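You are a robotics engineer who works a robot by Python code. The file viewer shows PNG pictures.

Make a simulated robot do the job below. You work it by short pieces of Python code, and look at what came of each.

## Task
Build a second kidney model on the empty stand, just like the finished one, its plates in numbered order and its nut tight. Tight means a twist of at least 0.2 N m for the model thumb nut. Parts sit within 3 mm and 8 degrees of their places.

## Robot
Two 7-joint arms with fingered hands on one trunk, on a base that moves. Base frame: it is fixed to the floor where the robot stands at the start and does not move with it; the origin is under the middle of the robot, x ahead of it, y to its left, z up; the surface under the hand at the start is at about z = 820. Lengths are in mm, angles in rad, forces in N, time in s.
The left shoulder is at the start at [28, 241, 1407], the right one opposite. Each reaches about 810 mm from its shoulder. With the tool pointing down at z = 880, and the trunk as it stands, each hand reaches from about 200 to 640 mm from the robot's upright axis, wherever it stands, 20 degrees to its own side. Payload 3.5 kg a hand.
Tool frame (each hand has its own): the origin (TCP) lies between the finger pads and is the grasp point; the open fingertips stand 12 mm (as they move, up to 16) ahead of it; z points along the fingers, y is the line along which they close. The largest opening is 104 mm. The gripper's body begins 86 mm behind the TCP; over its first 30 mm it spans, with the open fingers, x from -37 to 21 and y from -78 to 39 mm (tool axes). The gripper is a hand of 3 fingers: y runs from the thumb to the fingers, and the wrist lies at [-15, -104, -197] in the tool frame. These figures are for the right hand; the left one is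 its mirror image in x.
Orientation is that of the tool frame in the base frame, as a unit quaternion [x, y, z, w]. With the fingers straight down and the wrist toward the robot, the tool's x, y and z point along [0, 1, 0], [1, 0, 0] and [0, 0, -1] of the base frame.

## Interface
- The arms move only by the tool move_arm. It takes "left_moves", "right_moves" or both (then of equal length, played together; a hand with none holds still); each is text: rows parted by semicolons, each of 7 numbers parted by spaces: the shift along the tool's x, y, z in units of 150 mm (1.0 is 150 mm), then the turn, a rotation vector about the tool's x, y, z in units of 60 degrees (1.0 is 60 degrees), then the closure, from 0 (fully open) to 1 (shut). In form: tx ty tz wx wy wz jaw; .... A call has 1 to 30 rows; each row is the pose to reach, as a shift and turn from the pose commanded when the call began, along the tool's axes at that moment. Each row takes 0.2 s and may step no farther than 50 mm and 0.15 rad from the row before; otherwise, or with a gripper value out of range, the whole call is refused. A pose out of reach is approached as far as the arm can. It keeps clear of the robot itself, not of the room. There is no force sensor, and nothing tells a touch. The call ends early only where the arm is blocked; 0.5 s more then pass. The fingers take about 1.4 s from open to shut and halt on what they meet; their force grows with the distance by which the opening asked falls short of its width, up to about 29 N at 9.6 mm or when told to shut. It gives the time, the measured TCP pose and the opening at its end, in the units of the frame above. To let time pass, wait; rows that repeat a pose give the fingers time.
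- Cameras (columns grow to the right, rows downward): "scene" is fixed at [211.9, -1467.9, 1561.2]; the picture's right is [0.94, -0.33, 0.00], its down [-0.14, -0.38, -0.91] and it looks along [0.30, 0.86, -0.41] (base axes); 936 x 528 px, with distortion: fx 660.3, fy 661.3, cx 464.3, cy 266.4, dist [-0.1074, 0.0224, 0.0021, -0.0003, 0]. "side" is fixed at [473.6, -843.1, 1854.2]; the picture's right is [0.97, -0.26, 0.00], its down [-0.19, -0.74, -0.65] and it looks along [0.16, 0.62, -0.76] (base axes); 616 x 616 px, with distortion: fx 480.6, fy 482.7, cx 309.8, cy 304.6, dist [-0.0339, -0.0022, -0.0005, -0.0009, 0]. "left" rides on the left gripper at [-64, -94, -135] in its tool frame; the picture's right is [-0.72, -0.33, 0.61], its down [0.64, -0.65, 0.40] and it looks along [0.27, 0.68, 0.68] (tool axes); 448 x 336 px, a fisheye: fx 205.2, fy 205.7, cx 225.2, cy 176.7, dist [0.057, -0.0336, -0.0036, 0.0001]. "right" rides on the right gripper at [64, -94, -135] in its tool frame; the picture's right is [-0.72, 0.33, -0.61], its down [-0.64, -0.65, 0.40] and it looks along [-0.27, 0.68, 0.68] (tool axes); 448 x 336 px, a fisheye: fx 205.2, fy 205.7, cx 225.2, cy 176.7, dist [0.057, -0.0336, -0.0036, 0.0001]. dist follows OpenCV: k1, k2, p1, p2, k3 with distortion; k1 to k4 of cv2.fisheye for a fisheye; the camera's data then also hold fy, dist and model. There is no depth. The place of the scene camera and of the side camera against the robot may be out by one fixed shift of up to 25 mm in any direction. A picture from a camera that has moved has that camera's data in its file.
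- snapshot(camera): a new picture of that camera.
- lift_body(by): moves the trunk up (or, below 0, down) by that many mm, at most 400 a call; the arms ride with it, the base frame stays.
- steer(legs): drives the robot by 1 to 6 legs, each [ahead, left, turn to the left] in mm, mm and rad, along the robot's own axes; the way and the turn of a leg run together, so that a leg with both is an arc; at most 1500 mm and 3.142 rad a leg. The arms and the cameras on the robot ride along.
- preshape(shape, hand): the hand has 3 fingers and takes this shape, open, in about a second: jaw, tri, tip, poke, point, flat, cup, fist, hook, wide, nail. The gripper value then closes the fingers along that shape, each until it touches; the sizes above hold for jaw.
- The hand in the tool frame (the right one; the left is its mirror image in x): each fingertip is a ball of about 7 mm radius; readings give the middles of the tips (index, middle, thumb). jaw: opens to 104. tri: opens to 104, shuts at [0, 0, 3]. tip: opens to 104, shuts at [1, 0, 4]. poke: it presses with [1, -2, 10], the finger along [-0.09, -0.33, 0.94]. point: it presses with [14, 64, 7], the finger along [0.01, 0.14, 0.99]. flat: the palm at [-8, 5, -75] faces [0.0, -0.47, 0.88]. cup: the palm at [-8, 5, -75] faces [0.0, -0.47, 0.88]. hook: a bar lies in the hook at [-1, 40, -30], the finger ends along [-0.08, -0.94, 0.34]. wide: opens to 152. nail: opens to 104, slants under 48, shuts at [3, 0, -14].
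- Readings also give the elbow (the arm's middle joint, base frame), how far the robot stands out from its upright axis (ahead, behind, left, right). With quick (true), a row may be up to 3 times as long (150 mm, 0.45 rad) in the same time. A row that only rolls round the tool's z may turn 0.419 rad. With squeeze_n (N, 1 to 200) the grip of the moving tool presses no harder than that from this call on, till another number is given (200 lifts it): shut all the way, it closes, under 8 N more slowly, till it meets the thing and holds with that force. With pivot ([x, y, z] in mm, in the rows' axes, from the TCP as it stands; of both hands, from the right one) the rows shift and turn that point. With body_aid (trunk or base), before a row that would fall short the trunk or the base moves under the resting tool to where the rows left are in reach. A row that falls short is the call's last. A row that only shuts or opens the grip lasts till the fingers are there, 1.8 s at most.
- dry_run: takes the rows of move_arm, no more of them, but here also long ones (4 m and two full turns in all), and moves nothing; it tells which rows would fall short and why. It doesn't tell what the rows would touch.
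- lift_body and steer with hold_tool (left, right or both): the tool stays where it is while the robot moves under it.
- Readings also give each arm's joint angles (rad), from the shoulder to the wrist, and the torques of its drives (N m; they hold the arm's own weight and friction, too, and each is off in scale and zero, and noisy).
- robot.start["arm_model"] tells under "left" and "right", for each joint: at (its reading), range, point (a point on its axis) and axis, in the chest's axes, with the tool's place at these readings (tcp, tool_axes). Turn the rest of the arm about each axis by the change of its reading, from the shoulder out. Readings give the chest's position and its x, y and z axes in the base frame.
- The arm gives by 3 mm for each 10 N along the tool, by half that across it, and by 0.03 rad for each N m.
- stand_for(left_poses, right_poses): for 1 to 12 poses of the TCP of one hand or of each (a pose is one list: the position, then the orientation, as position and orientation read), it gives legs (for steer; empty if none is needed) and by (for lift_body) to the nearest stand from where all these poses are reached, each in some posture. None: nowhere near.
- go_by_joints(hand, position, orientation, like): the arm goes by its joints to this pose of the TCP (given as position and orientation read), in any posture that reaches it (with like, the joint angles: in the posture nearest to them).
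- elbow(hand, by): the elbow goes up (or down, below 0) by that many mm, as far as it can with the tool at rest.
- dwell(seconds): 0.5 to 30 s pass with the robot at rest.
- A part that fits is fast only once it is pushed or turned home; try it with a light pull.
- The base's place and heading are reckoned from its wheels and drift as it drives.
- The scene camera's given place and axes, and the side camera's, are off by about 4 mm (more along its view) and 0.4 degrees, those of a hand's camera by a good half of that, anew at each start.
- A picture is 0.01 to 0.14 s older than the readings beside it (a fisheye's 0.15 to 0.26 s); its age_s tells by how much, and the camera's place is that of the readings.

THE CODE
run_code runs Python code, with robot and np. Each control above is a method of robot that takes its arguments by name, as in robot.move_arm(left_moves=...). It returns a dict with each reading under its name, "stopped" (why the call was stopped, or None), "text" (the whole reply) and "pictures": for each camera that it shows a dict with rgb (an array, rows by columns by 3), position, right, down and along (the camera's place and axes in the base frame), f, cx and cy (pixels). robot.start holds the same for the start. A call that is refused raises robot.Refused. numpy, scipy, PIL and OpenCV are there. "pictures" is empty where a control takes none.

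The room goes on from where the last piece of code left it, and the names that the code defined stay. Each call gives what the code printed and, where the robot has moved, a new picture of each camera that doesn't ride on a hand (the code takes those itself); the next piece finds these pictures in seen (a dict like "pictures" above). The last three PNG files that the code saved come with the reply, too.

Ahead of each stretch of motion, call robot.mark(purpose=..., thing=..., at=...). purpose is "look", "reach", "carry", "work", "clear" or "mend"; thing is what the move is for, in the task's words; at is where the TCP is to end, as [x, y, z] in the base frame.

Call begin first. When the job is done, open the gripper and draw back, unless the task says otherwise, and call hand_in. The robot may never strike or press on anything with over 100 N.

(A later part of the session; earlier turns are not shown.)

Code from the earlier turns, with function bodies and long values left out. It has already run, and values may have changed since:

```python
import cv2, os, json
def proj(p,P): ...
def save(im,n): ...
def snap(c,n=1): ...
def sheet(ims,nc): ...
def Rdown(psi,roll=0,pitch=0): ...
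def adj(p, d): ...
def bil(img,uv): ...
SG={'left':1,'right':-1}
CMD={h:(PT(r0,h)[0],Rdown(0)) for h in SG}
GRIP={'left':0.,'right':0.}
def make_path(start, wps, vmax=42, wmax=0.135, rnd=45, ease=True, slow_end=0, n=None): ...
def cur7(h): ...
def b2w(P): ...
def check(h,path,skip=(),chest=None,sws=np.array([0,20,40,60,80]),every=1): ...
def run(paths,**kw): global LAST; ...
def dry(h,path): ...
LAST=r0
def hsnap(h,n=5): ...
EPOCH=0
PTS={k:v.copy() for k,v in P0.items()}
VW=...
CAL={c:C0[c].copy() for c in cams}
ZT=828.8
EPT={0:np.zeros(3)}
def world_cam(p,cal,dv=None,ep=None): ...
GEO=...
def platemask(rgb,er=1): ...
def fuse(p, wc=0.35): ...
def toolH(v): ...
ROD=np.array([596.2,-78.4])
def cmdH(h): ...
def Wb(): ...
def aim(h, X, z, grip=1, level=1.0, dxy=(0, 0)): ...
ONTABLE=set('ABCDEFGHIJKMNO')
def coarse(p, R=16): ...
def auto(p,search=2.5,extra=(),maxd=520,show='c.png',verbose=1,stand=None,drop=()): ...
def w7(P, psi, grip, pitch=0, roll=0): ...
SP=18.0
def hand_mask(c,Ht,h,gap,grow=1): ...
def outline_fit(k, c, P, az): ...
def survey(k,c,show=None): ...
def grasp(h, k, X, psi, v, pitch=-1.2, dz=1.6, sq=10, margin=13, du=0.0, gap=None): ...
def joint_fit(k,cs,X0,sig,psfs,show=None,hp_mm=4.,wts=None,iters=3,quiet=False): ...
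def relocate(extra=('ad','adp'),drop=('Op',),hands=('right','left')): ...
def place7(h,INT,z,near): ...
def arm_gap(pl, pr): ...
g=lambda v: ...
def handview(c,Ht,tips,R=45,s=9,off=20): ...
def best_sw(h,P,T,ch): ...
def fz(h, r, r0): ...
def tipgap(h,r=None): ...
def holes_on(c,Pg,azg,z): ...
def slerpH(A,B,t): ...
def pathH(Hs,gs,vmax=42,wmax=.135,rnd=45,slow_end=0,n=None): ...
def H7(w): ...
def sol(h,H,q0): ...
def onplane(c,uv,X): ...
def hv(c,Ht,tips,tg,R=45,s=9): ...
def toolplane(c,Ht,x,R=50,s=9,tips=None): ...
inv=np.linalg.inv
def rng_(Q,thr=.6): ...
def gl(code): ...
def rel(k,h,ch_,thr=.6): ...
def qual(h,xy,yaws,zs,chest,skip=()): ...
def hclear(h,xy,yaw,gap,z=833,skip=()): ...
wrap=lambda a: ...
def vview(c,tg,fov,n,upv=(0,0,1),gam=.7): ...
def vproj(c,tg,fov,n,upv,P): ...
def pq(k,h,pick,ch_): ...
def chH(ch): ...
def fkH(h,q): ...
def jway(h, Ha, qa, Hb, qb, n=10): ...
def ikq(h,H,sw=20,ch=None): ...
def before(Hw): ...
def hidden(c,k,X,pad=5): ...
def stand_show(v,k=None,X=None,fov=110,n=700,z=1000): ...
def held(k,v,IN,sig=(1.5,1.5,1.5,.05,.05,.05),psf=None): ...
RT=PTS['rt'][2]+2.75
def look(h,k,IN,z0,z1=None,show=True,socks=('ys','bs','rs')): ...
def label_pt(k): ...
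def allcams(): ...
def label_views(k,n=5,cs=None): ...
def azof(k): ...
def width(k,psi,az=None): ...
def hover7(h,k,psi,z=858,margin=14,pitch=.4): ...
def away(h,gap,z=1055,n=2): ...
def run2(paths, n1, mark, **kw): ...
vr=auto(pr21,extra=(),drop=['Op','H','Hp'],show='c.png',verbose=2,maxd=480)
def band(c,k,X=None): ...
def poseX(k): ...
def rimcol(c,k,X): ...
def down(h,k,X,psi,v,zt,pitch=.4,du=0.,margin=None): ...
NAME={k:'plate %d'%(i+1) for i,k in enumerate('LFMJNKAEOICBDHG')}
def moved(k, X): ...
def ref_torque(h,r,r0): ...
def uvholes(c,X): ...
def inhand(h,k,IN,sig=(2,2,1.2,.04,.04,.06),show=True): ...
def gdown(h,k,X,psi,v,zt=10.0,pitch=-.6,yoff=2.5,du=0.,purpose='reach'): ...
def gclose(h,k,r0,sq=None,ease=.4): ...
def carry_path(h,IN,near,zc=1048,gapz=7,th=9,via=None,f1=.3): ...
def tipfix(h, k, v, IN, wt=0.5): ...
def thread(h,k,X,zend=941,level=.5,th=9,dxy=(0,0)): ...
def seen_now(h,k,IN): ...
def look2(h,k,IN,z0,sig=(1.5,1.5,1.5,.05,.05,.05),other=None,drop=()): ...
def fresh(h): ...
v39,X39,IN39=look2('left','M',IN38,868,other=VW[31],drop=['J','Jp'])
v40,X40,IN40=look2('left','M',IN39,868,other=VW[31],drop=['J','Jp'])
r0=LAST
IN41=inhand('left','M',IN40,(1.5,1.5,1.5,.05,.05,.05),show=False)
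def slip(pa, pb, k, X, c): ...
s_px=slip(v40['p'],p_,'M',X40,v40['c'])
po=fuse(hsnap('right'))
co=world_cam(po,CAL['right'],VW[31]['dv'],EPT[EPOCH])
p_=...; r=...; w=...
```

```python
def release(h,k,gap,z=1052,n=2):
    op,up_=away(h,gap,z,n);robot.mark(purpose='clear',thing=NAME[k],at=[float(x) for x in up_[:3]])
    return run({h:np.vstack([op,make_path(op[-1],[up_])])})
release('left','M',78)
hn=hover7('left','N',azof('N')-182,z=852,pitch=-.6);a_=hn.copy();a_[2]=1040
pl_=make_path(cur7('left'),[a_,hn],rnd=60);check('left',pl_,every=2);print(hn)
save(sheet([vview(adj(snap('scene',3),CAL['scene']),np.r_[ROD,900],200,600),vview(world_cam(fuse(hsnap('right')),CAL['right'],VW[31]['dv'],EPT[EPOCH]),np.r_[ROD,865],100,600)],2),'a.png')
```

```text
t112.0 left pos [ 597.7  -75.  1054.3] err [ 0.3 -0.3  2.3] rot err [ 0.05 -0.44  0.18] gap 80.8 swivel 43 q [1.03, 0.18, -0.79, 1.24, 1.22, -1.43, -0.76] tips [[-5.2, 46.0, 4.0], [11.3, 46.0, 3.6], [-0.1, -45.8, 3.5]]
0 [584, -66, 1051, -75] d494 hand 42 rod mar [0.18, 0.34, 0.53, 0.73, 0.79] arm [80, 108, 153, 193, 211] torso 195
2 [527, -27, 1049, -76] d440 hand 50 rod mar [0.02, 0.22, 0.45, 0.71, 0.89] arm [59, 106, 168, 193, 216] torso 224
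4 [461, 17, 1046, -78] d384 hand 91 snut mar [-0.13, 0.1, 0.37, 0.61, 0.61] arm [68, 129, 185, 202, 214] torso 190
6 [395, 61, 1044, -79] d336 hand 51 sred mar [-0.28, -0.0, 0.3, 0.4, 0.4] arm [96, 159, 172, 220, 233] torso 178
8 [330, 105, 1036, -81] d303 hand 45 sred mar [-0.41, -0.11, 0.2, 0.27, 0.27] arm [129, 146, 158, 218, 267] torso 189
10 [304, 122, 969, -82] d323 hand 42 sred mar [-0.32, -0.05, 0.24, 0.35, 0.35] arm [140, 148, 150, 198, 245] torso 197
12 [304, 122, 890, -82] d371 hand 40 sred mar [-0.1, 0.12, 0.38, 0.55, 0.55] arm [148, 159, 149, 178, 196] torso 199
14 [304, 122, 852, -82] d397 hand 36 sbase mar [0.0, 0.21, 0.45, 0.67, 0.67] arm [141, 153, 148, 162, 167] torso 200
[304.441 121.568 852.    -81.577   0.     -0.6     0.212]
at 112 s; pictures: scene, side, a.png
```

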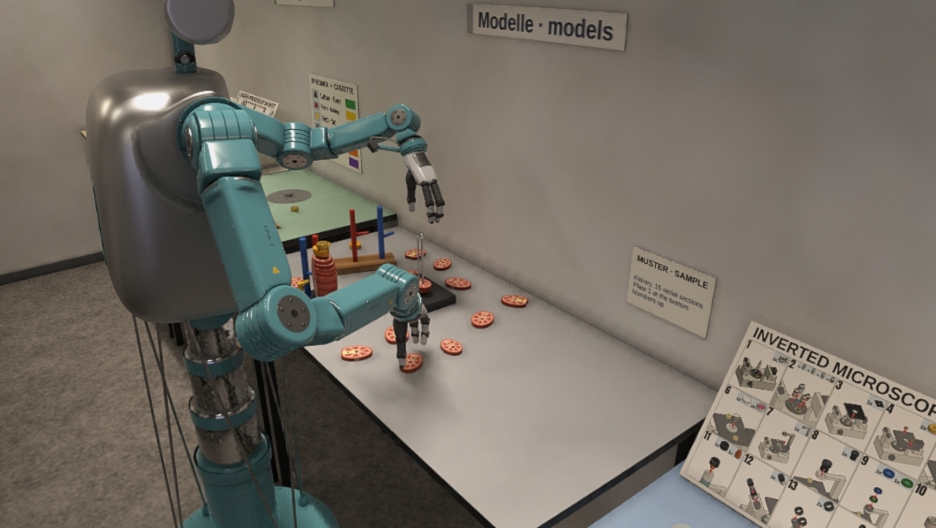

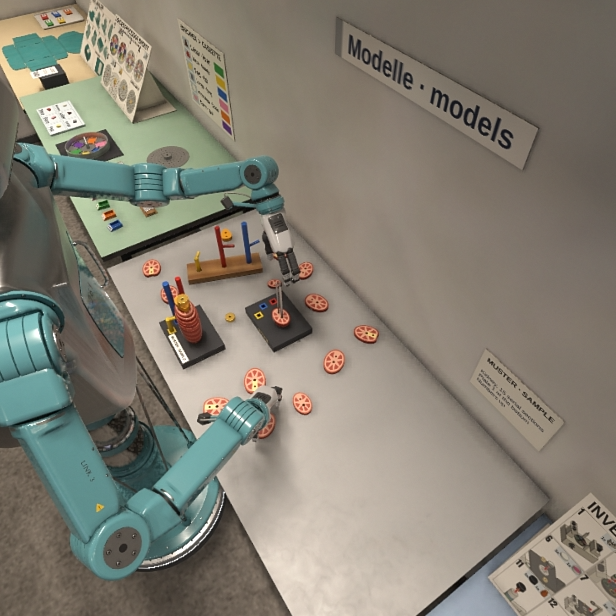

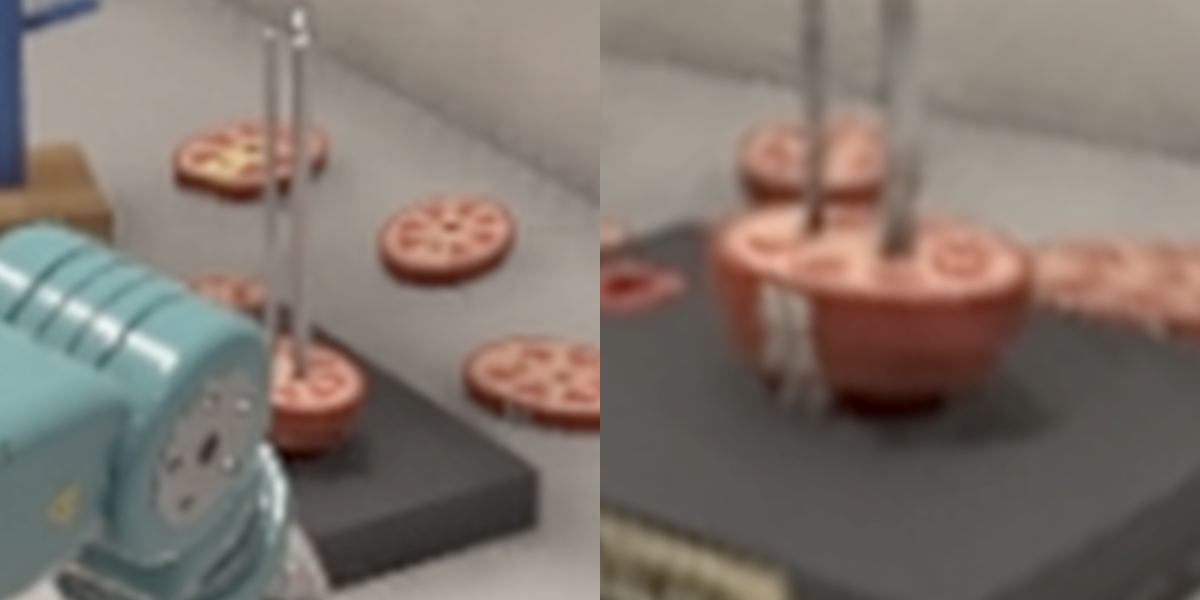

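```python
dry('left',pl_)
XJ=survey('J',vr['c'])
def gdown_rows(h,k,X,psi,v,zt=10.2,pitch=-.6,yoff=2.,du=0.,z=None):
    s=-SG[h];psi=psi+2*s;T=Rdown(psi);C=(X@[GEO[k][2]-GEO[k][3]*.45+du,0,0,1])[:3];P=C+T[:,0]*1.2*s+T[:,1]*yoff;P[2]=ZT-9+zt
    err=toolH(v)[:3,3]-b2w(CMD[h][0]);w=w7(P-err*[.8,.8,.7],psi,GRIP[h],pitch);H_=cur7(h)[2]-w[2]
    return np.array([w+np.r_[0,0,d,0,0,0,0] for d in [d for d in(H_*.72,) if d>14]+[min(10,H_*.55),3.5,1,0]])
pr_=gdown_rows('right','J',XJ,azof('J'),vr);print(pr_.round(1),cur7('right'))
pr_=np.vstack([[cur7('right')]*(len(pl_)-len(pr_)),pr_])
robot.mark(purpose='reach',thing='plate 4',at=[float(x) for x in pr_[-1,:3]]);r0=LAST
r=run({'left':pl_,'right':pr_});print(fz('right',r,r0))
```

```text
every row is in reach
left fingertips at the last pose, as now bent (base frame): [[306.0, 75.0, 848.0], [323.0, 77.0, 848.0], [299.0, 168.0, 848.0]]
J spacing 18.05 az 53.6 [ 491.29 -350.9   829.46] size [66.6 45.8  4.7  0. ] err 0.24 n 63
[[ 492.6 -343.   850.7   56.     0.    -0.6    0.2]
 [ 492.6 -343.   842.    56.     0.    -0.6    0.2]
 [ 492.6 -343.   835.5   56.     0.    -0.6    0.2]
 [ 492.6 -343.   833.    56.     0.    -0.6    0.2]
 [ 492.6 -343.   832.    56.     0.    -0.6    0.2]] [ 492.144 -344.362  858.      54.167    0.       0.4      0.231]
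t115.4 left pos [305.2 121.1 851.5] err [ 0.8 -0.5 -0.5] rot err [-0.07 -0.31 -0.05] gap 84.4 swivel 77 q [-0.03, 0.97, -0.5, 1.84, 1.48, -1.04, -1.38] tips [[-6.1, 48.1, 4.4], [11.0, 47.5, 4.0], [-0.8, -49.1, 2.9]]
t115.4 right pos [ 494.  -341.7  831.9] err [ 1.4  1.3 -0.1] rot err [ 0.31 -0.15 -0.11] gap 81.8 swivel 58 q [-0.02, 0.72, -0.46, 1.8, 0.85, -0.77, -0.4] tips [[6.1, 46.5, 4.2], [-11.3, 46.5, 3.9], [-0.2, -47.5, 3.1]]
[-0.9 -0.7  5.7]
at 115 s; pictures: scene, side
```

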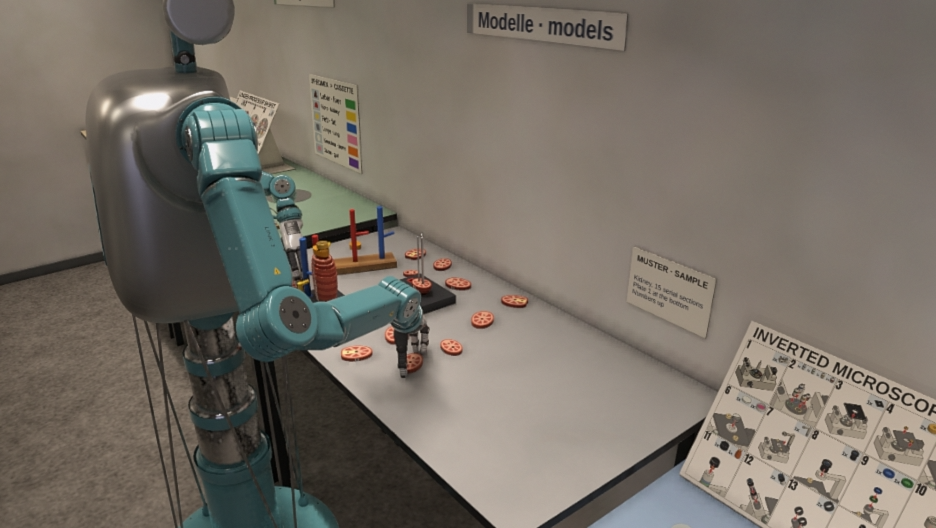

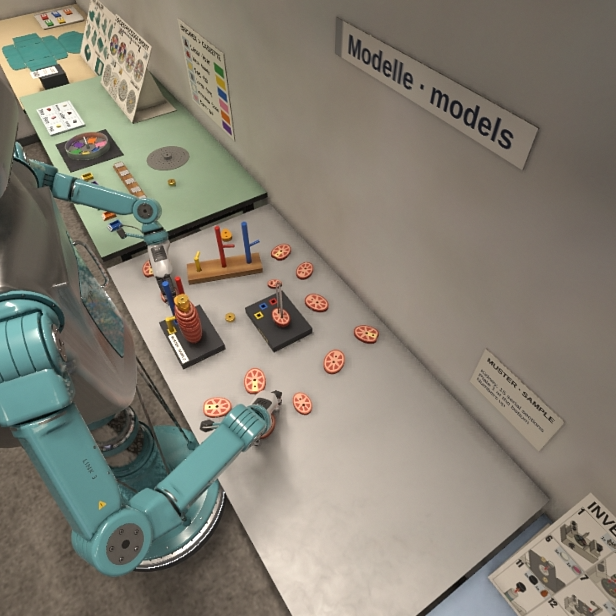

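```python
def gclose(h,k,r0,X,sq=None,ease=.6):
    w=cur7(h);w[6]=1;w[2]+=ease
    r=run({h:np.array([w,w])},**({} if sq is None else dict(squeeze_n=sq)));print('force',fz(h,r,r0),'tip gap',tipgap(h),'fresh',fresh(h)[1],'length',GEO[k][0]-GEO[k][3],'width',GEO[k][1])
    T_=Wb()@cmdH(h);T_[2,3]=ZT+2.4
    return inhand(h,k,inv(T_)@X,(4,4,.3,.002,.002,.06))
INJ=gclose('right','J',r0,XJ,8)
```

```text
t116.3 right pos [ 493.7 -342.1  831.9] err [ 1.1  0.9 -0.7] rot err [ 0.09 -0.08 -0.  ] gap 65.5 swivel 58 q [-0.02, 0.72, -0.46, 1.8, 0.85, -0.77, -0.4] tips [[6.3, 38.9, 4.6], [-11.3, 37.8, 3.3], [0.0, -43.7, 2.6]]
force [-0.6 -1.2  5.2] tip gap 68.0 fresh 65.1 length 66.64574974250813 width 45.79321416840712
shift [0.14 0.15 0.74] +- [0.12 0.08 0.17] turn [0.   0.   0.15] +- [0.  0.  0.1] rms [(2004, 0.32)]
in hand [-0.79 -5.42  1.61] yaw -2.1 tilt [0.  0.6] | tips from rim [7.7, 7.3, 9.7] above top [-2.5 -1.2 -1.4] holes px [[214.81, 222.72], [222.39, 207.29]]
at 116 s; pictures: scene, side, a.png
```

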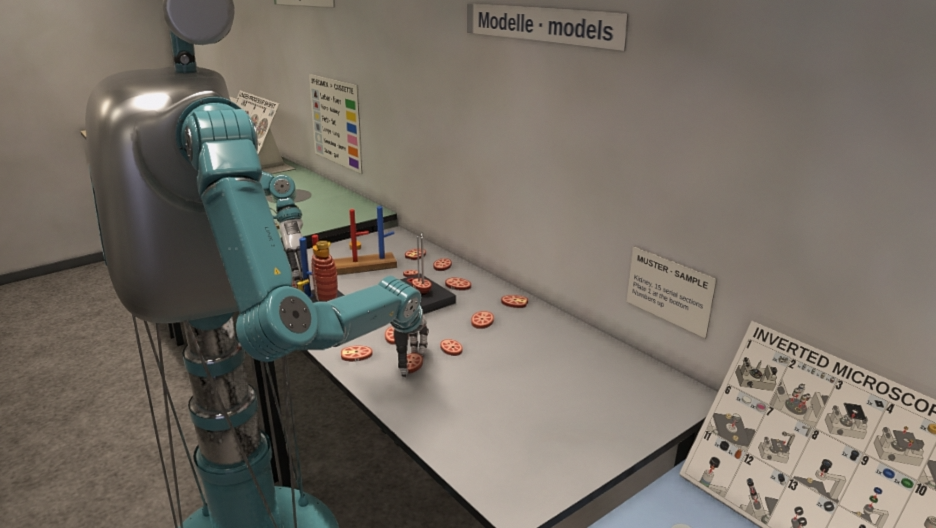

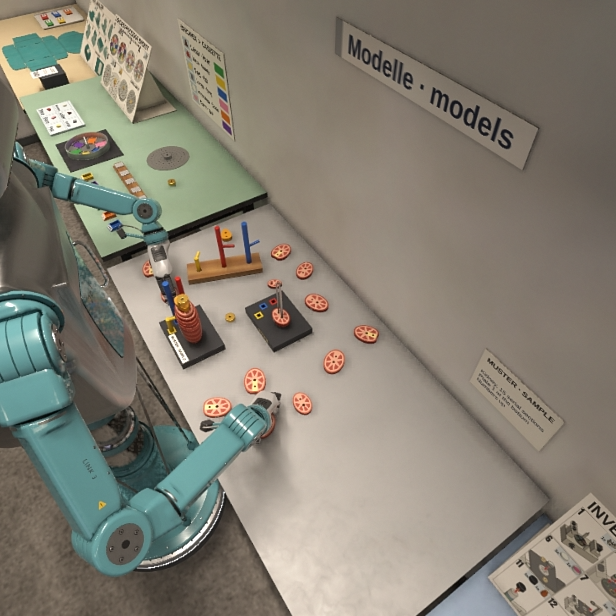

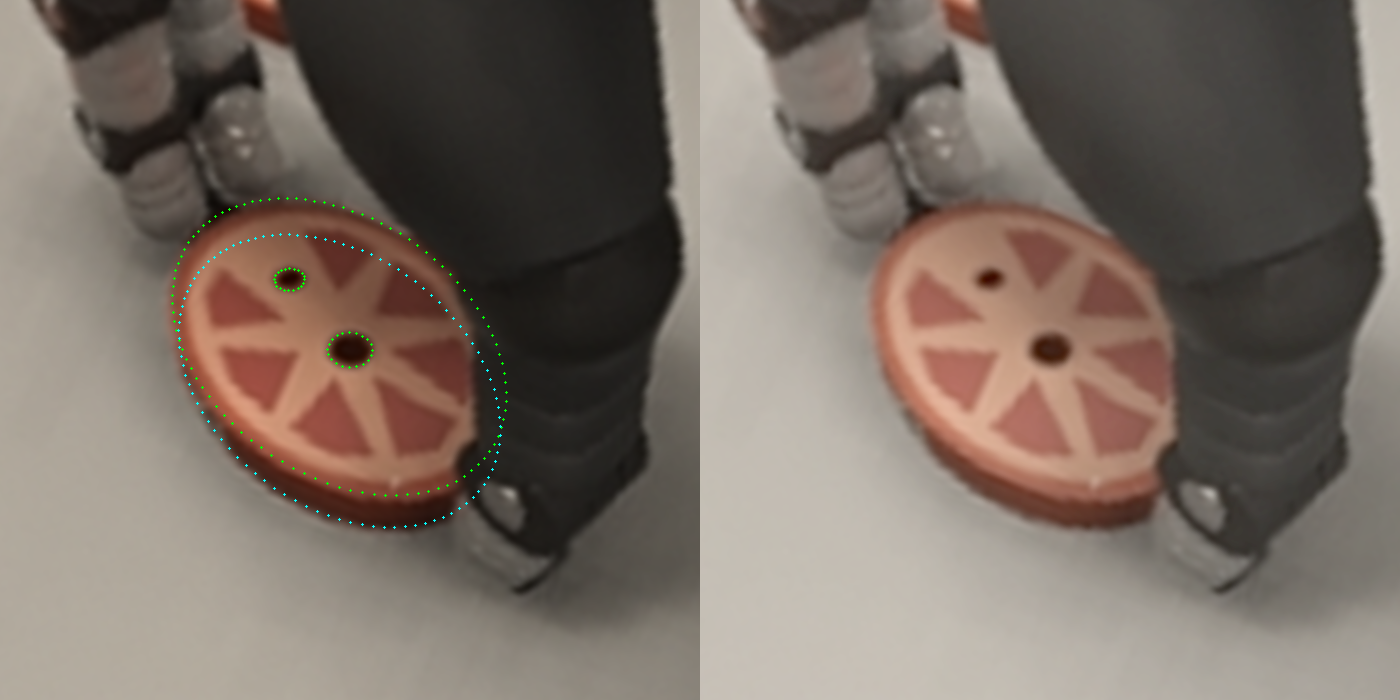

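```python
w=cur7('right');w[2]+=.8
r=run({'right':np.array([w,w])});print(fz('right',r,r0),tipgap('right'),fresh('right'))
INJ=inhand('right','J',INJ,(4,4,.3,.002,.002,.06))
```

```text
t117.3 right pos [ 493.9 -341.5  832.1] err [ 1.3  1.5 -1.3] rot err [ 0.02  0.06 -0.  ] gap 58.9 swivel 58 q [-0.02, 0.72, -0.46, 1.8, 0.85, -0.78, -0.39] tips [[5.6, 33.9, 4.1], [-10.7, 34.0, 3.9], [0.9, -41.6, 2.8]]
[-0.9 -1.9  4.7] 61.6 (array([[  6.5,  35.4,   6.7],
       [-10.7,  34.9,   6.7],
       [  0.3, -40. ,   5.9]]), np.float64(61.2))
shift [ 0.29 -0.13  0.34] +- [0.13 0.08 0.18] turn [0.   0.   0.05] +- [0.  0.  0.1] rms [(1968, 0.33)]
in hand [-0.93 -5.13  1.27] yaw -2.1 tilt [-0.   0.6] | tips from rim [2.5, 3.3, 7.9] above top [-2.4 -2.2 -1.9] holes px [[215.28, 222.44], [222.82, 207.02]]
at 117 s; pictures: scene, side, a.png
```

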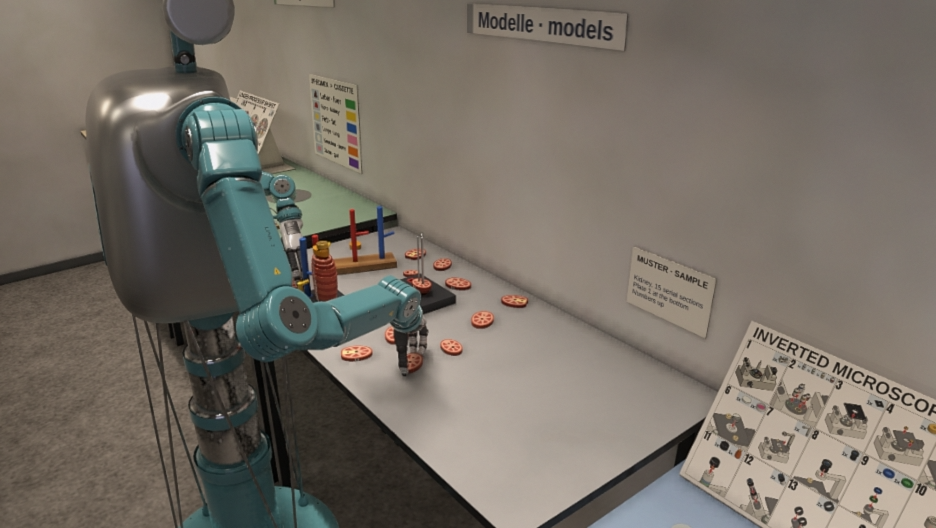

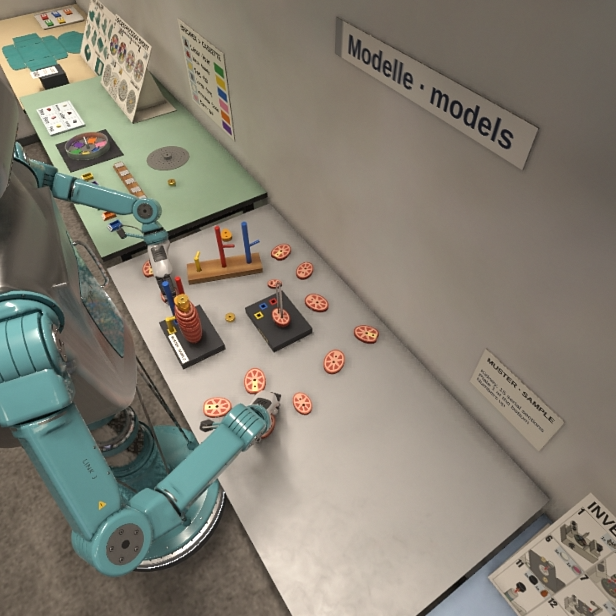

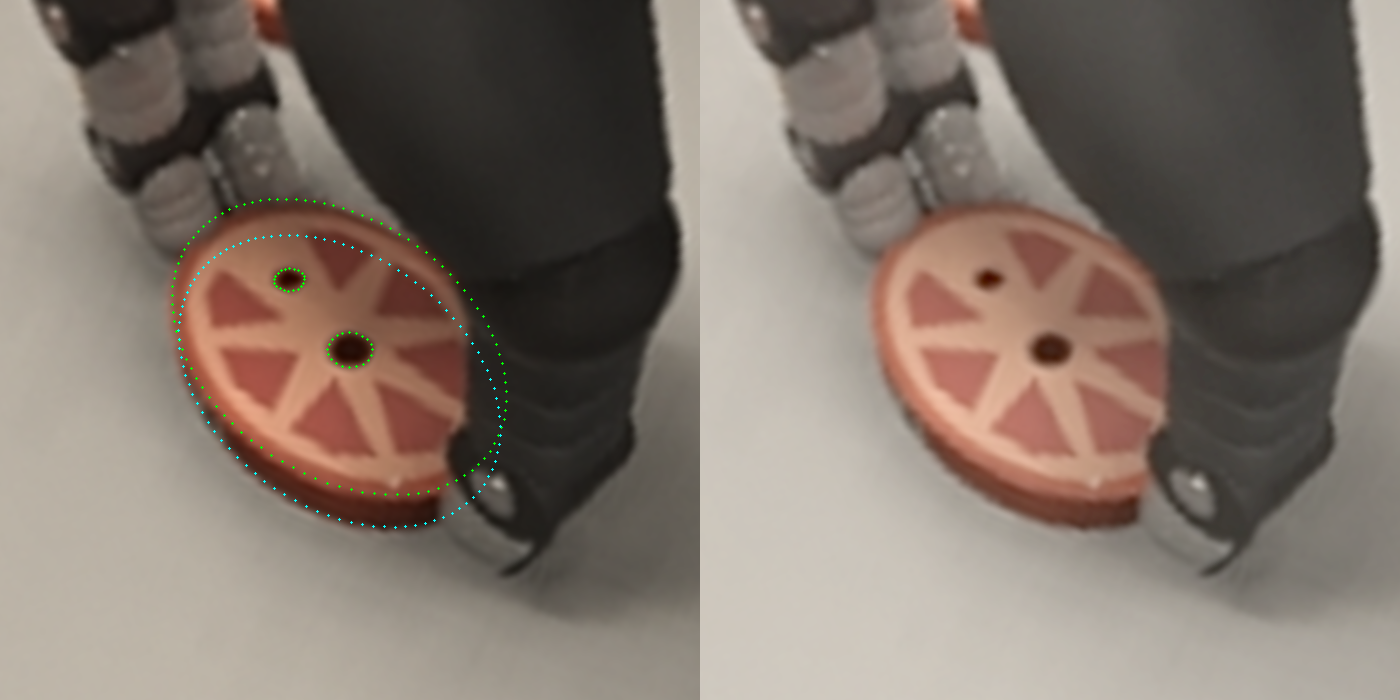

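```python
def glift(h,k,IN,dzs=(.8,1.8,4,12),at=None):
    w=cur7(h);robot.mark(purpose='carry',thing=NAME[k],at=[float(ROD[0]),float(ROD[1]),941.] if at is None else at)
    r=run({h:np.array([w+np.r_[0,0,d,0,0,0,0] for d in dzs])});print('tip gap',tipgap(h));ONTABLE.discard(k)
    return inhand(h,k,IN,(3,3,2,.05,.05,.06))
INJ2=glift('right','J',INJ)
pth,tgt=carry_path('right',INJ2,107,gapz=6);check('right',pth,every=2);print(len(pth),tgt)
```

```text
t118.5 right pos [ 491.9 -341.9  842. ] err [-0.7  1.1 -3.4] rot err [ 0.31 -0.15 -0.22] gap 58.2 swivel 57 q [-0.04, 0.73, -0.42, 1.84, 0.85, -0.8, -0.39] tips [[5.9, 34.7, 3.9], [-10.7, 34.0, 3.9], [-0.3, -40.2, 2.9]]
tip gap 60.6
shift [ 0.    0.2  -0.02] +- [0.26 0.16 0.37] turn [ 1.13  0.21 -0.52] +- [0.26 0.24 0.14] rms [(1932, 0.31)]
in hand [-0.74 -5.12  1.29] yaw -2.6 tilt [-1.1  0.8] | tips from rim [3.4, 3.3, 6.5] above top [-2.2 -1.9 -2.1] holes px [[215.1, 222.31], [222.74, 207.02]]
0 [493, -343, 861, 57] d385 hand 94 table mar [0.38, 0.62, 0.62, 0.62, 0.62] arm [158, 163, 168, 177, 187] torso 140
2 [493, -343, 929, 63] d347 hand 162 table mar [0.31, 0.45, 0.45, 0.45, 0.45] arm [181, 197, 216, 235, 247] torso 146
4 [493, -343, 1007, 69] d316 hand 227 rod mar [0.02, 0.26, 0.32, 0.32, 0.32] arm [160, 188, 228, 279, 316] torso 155
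6 [512, -291, 1048, 80] d336 hand 188 rod mar [-0.07, 0.17, 0.4, 0.4, 0.4] arm [153, 172, 213, 271, 342] torso 166
8 [539, -219, 1048, 90] d391 hand 124 rod mar [-0.0, 0.21, 0.47, 0.64, 0.64] arm [167, 179, 215, 271, 339] torso 192
10 [566, -146, 1048, 100] d456 hand 63 rod mar [0.09, 0.27, 0.49, 0.74, 0.95] arm [200, 210, 240, 269, 279] torso 214
12 [591, -79, 1043, 110] d523 hand 24 rod mar [0.18, 0.35, 0.49, 0.59, 0.65] arm [202, 207, 214, 222, 230] torso 175
14 [594, -72, 1024, 111] d535 hand 5 rod mar [0.17, 0.32, 0.45, 0.55, 0.59] arm [185, 190, 196, 204, 211] torso 166
15 [ 593.583  -71.633 1023.891  110.609   -1.136   -0.764    1.   ]
at 119 s; pictures: scene, side, a.png
```

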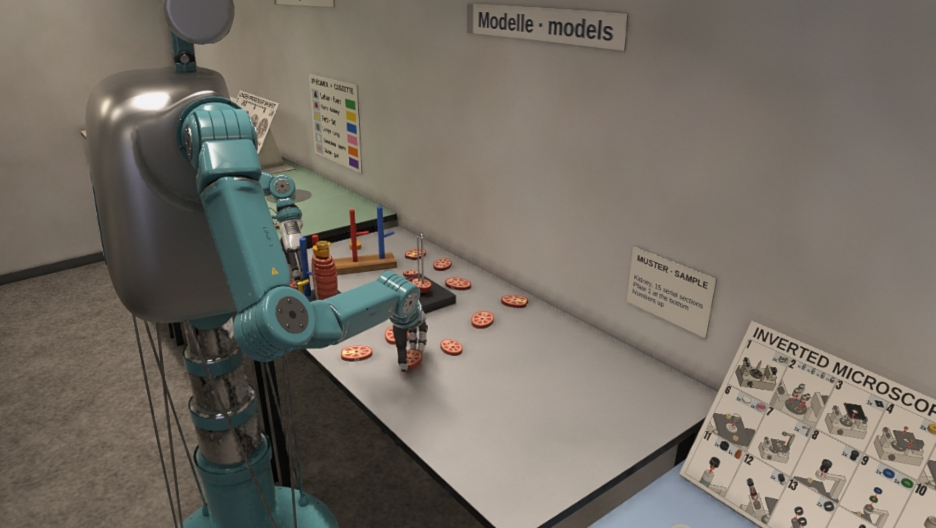

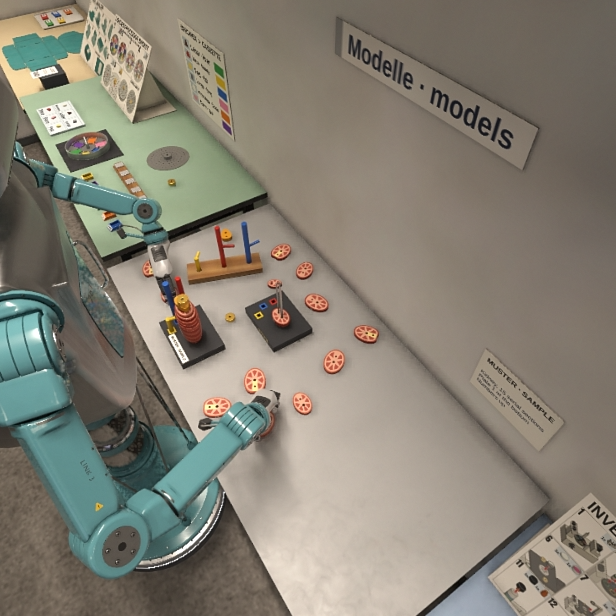

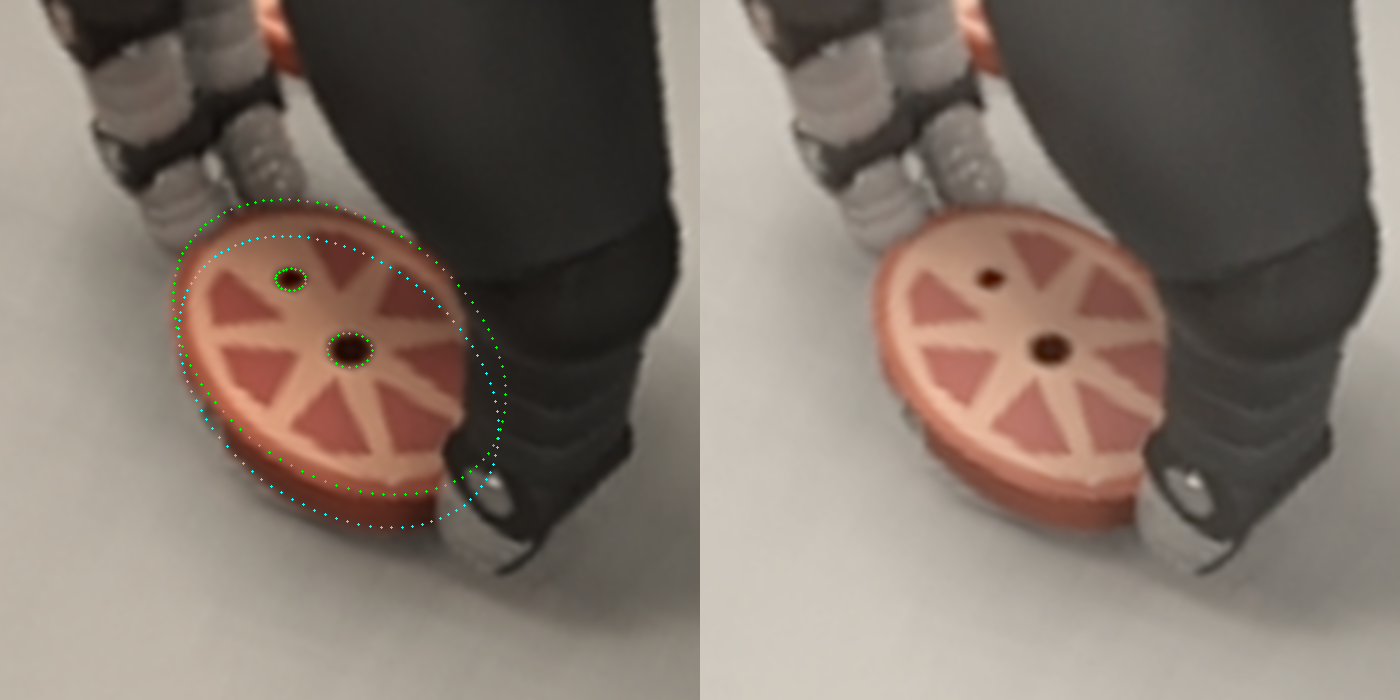

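```python
def carry_path(h,IN,near,zc=1046,gapz=6,th=9,via=None,f1=.3,fxy=0.):
    tgt=place7(h,IN,RT+th+gapz,near);w0=cur7(h);a=w0.copy();a[:2]+=(tgt[:2]-w0[:2])*fxy;a[2]=zc;a[3]+=(tgt[3]-w0[3])*f1;a[4:6]=(w0[4:6]+tgt[4:6])/2;b=tgt.copy();b[2]=max(zc,tgt[2]+18)
    return make_path(w0,[a]+(via or [])+[b,tgt],rnd=50,slow_end=3),tgt
pth,tgt=carry_path('right',INJ2,107,fxy=.5,f1=.55);tgt[4:6]=(-.5,-.7);check('right',pth,every=2)
r=run({'right':pth});print(tipgap('right'))
vN=auto(fuse(hsnap('left')),extra=(),drop=['Op'],show='c.png',verbose=0,maxd=480)
v41,X41,IN41=look2('right','J',INJ2,878,other=vN)
```

```text
0 [496, -334, 859, 58] d389 hand 92 table mar [0.38, 0.64, 0.64, 0.64, 0.64] arm [156, 160, 167, 175, 185] torso 139
2 [511, -294, 918, 67] d373 hand 148 stand mar [0.39, 0.56, 0.56, 0.56, 0.56] arm [169, 181, 202, 225, 237] torso 149
4 [528, -248, 985, 77] d373 hand 123 rod mar [0.19, 0.38, 0.56, 0.56, 0.56] arm [151, 164, 196, 245, 297] torso 166
6 [549, -192, 1041, 89] d407 hand 97 rod mar [0.07, 0.27, 0.51, 0.72, 0.72] arm [171, 182, 217, 271, 315] torso 198
8 [578, -115, 1046, 103] d484 hand 36 rod mar [0.15, 0.32, 0.52, 0.74, 0.82] arm [203, 227, 236, 246, 256] torso 198
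10 [594, -72, 1029, 111] d534 hand 10 rod mar [0.17, 0.32, 0.46, 0.55, 0.6] arm [189, 194, 200, 207, 215] torso 167
11 [594, -72, 1024, 111] d535 hand 5 rod mar [0.17, 0.32, 0.45, 0.55, 0.59] arm [185, 190, 196, 204, 211] torso 166
t121.4 right pos [ 593.6  -69.6 1023.7] err [ 0.   2.  -0.2] rot err [ 0.58 -0.18 -0.22] gap 59.1 swivel 40 q [1.04, 0.06, -0.8, 1.02, 1.27, -1.43, -1.09] tips [[5.9, 34.7, 3.9], [-10.7, 34.0, 3.9], [-0.3, -40.2, 2.9]]
60.6
ZT 829.52+-0.57 rms 0.53 rod [ 597.5   -79.22 1004.88] az 107.9 sp 18.05 stand z 844.33 cal {'l': [1.8, -2.0, 4.7], 'r': [0.3, -0.2, 0.7]}
43 right dv [ 0.33 -0.51  0.05] [-0.08 -0.05 -0.11] n 6 4 9 rms 0.37 {}
epochs {2: ([0.9, -2.1], 0.07), 3: ([1.5, -1.7], -0.13)}
shift [-0.15 -0.19 -0.15] +- [0.27 0.17 0.39] turn [-0.69 -0.61  0.2 ] +- [0.3  0.28 0.15] rms [(1703, 0.58)]
in hand [-0.92 -5.28  1.45] tilt in hand [-0.4  0.2] | hole - rod [0.33 0.59] z top 1022.3 turn [ 1.11 -0.59 -0.04] tool-cmd [ 0.15  0.62 -0.05]
mid hole - rod [0.37 0.68] pin hole - pin [ 0.45  0.72 22.6 ]
at 121 s; pictures: scene, side, c.png, b.png, a.png
```

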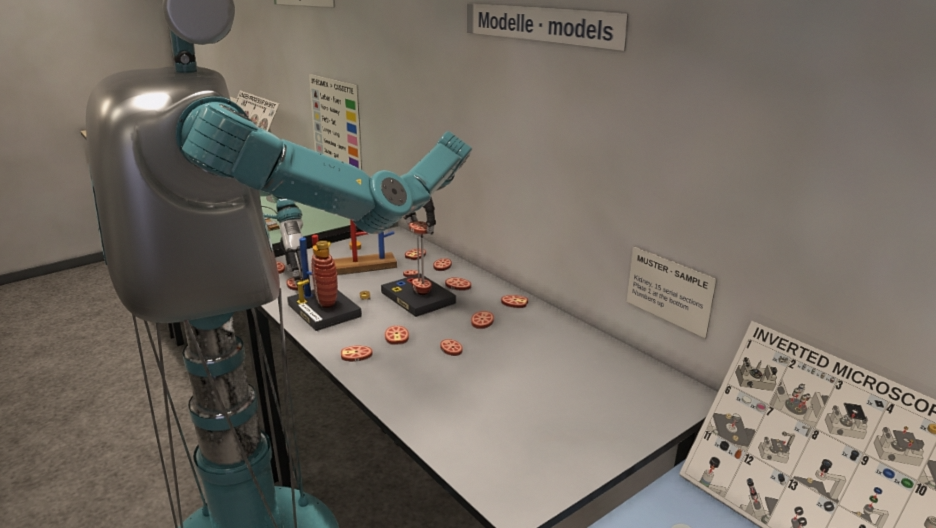

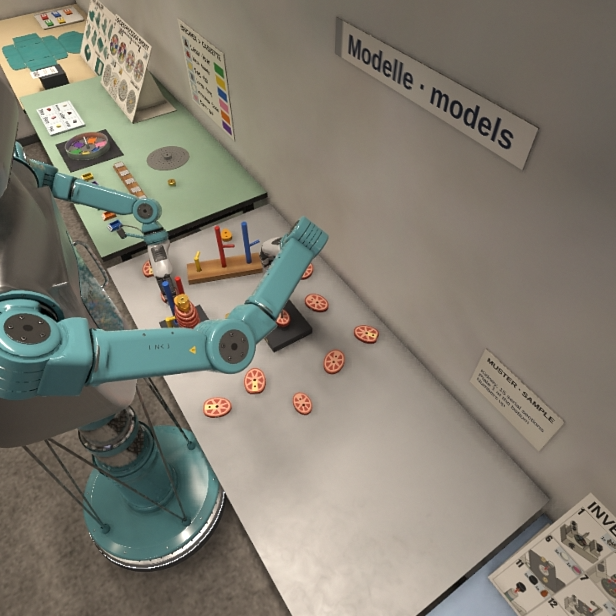

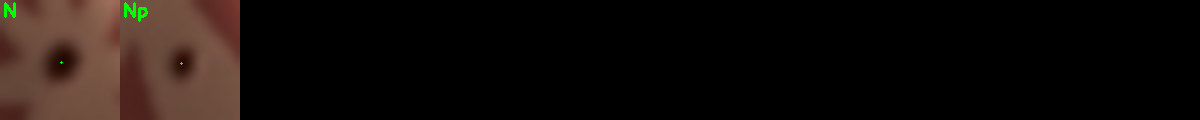

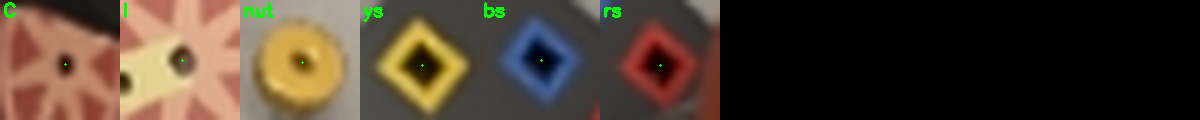

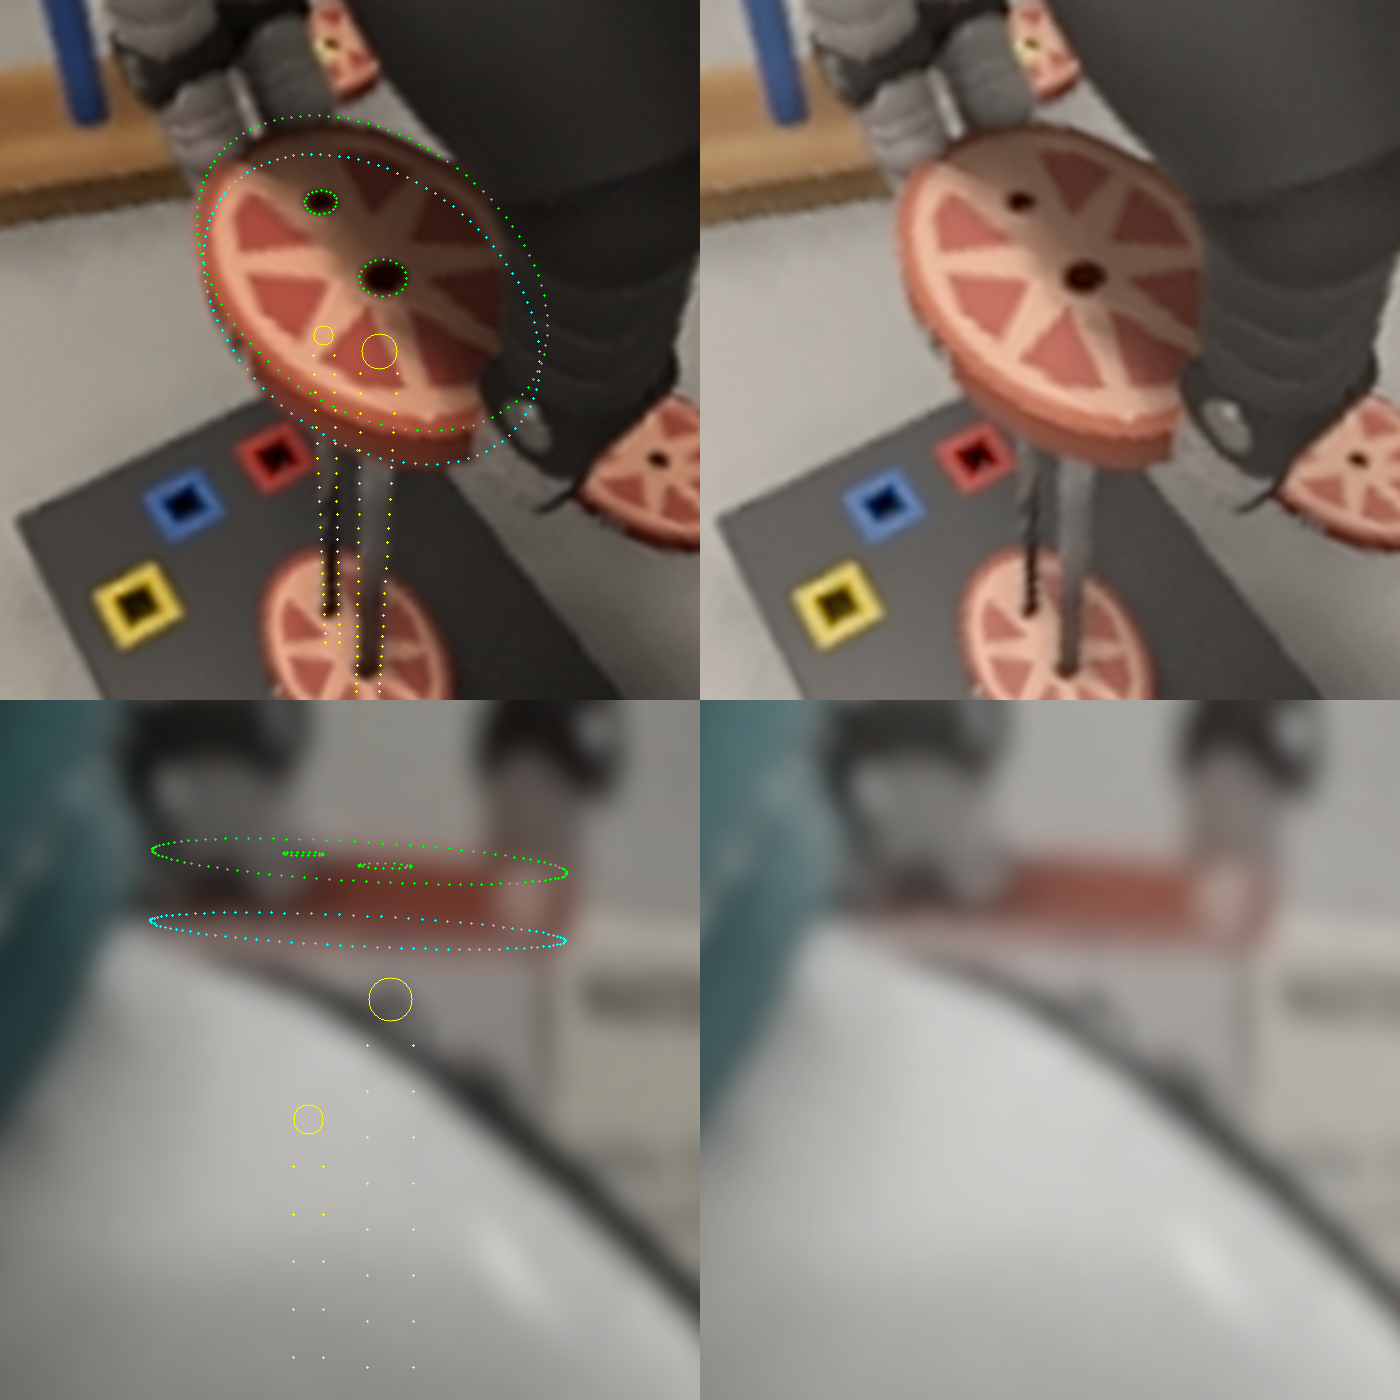

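```python
def forget(v): v['obs']={};v['edges']=[];v['rods']=[]
def quick(h,k,IN,v0,X0,z0):
    p=fuse(hsnap(h));c=world_cam(p,CAL[h],None,EPT[EPOCH]);X=Wb()@p['tool']@IN;z1=z0
    for z_ in np.arange(min(RT-3,X[2,3]-12),z0,-2.):
        PTS['_a']=np.r_[ROD,z_];q=hidden(c,k,X,2);z1=z_
        if '_a' not in q: break
    PTS.pop('_a',0)
    v=auto(p,extra=('ys','bs','rs'),drop=['Op']+hidden(c,k,X),stand=dict(z0=z0,z1=max(z1-2,z0+1),tip=False),show=None,maxd=440,verbose=0)
    X=toolH(v)@IN;s=slip(v0['p'],p,k,X0,v0['c']);th=14 if k=='ad' else 9
    print('slip',s,'hole - rod',((X@[0,0,-th/2,1])[:2]-ROD).round(2),'pin hole - pin',((X@[SP,0,-th,1])[:3]-PTS['pt']-[0,0,2]).round(2),'tool-cmd',(toolH(v)[:3,3]-b2w(CMD[h][0])).round(1))
    return v,X,s
def thread2(h,k,v0,X0,IN,z0,zend=None,level=.5,th=9,bias=(0,0),stage=0):
    global RT
    RT=PTS['rt'][2]+2.75;zpin=PTS['pt'][2]+2;r0=LAST;X=X0;ims=[]
    if stage<1:
        w=aim(h,X,RT+th,level=level,dxy=bias);run({h:np.array([w+np.r_[0,0,d,0,0,0,0] for d in(2.2,-.3,-2.8,-5)])});print('force',fz(h,LAST,r0))
        v,X,s=quick(h,k,IN,v0,X0,z0);ims.append(stand_show(v,k,X,120,600,995));forget(v)
        if np.abs(s[0]).max()>1.1 or s[1]<.7: save(sheet(ims,2),'a.png');print('CAUGHT on the rod');return False
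    if stage<2:
        w=aim(h,X,zpin+th,level=.3 if stage<1 else level,dxy=np.array(bias)+((X@[0,0,-th/2,1])[:2]-ROD-bias)*.25);run({h:np.array([w+np.r_[0,0,d,0,0,0,0] for d in(6,2,-.5,-3,-5.3)])});print('force',fz(h,LAST,r0))
        v,X,s=quick(h,k,IN,v0,X0,z0);ims.append(stand_show(v,k,X,120,600,995));forget(v)
        if np.abs(s[0]).max()>1.1 or s[1]<.7: save(sheet(ims,2),'a.png');print('CAUGHT on the pin');return False
    w=cur7(h);ze=max(939.5-(toolH(v)[2,3]-w[2]),w[2]-(X[2,3]-zend)) if zend else 939.5-(toolH(v)[2,3]-w[2])
    if w[2]-ze>1:
        d=w[2]-ze;n=2+int(d/16);f=(1-np.cos(np.pi*(np.arange(1,n+1)/n)))/2
        run({h:np.array([w-np.r_[0,0,d*x,0,0,0,0] for x in f])});print('force',fz(h,LAST,r0),tipgap(h))
    p=fuse(hsnap(h));c=world_cam(p,CAL[h],None,EPT[EPOCH]);print('slip',slip(v0['p'],p,k,X0,v0['c']));ims.append(vview(c,(Wb()@p['tool'])[:3,3],130,600));save(sheet(ims,3),'a.png');return True
ok=thread2('right','J',v41,X41,IN41,878)
```

```text
t122.5 right pos [ 591.6  -72.6 1012.9] err [-1.7 -0.4 -0.3] rot err [ 0.53 -0.35 -0.26] gap 59.1 swivel 41 q [1.03, 0.05, -0.81, 0.99, 1.26, -1.42, -1.11] tips [[5.9, 34.7, 3.9], [-10.7, 34.0, 3.9], [-0.3, -40.2, 2.9]]
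force [-0.3 -1.8  1.5]
slip (array([0., 0.]), np.float64(0.99)) hole - rod [ 0.15 -0.16] pin hole - pin [ 0.13 -0.16 12.6 ] tool-cmd [0.2 0.3 0.8]
t123.8 right pos [593.4 -70.7 993.7] err [ 0.2  1.3 -1.7] rot err [ 0.23 -0.23  0.06] gap 59.5 swivel 40 q [1.02, 0.04, -0.81, 0.94, 1.25, -1.39, -1.15] tips [[5.9, 34.7, 3.9], [-10.7, 34.0, 3.9], [-0.3, -40.2, 2.9]]
force [ 0.1 -0.9  1.9]
slip (array([ 0.1 , -0.04]), np.float64(0.88)) hole - rod [ 0.03 -0.08] pin hole - pin [ 0.04 -0.11 -6.61] tool-cmd [ 0.2  0.3 -0.6]
t125.1 right pos [591.6 -70.6 938.8] err [-1.6  1.4 -1.3] rot err [ 0.1  -0.14  0.06] gap 59.6 swivel 39 q [0.99, -0.02, -0.82, 0.75, 1.24, -1.3, -1.3] tips [[5.9, 34.7, 3.9], [-10.7, 34.0, 3.9], [-0.3, -40.2, 2.9]]
force [ 0.9 -1.6  2. ] 60.6
slip (array([0.01, 0.02]), np.float64(0.79))
at 125 s; pictures: scene, side, a.png
```

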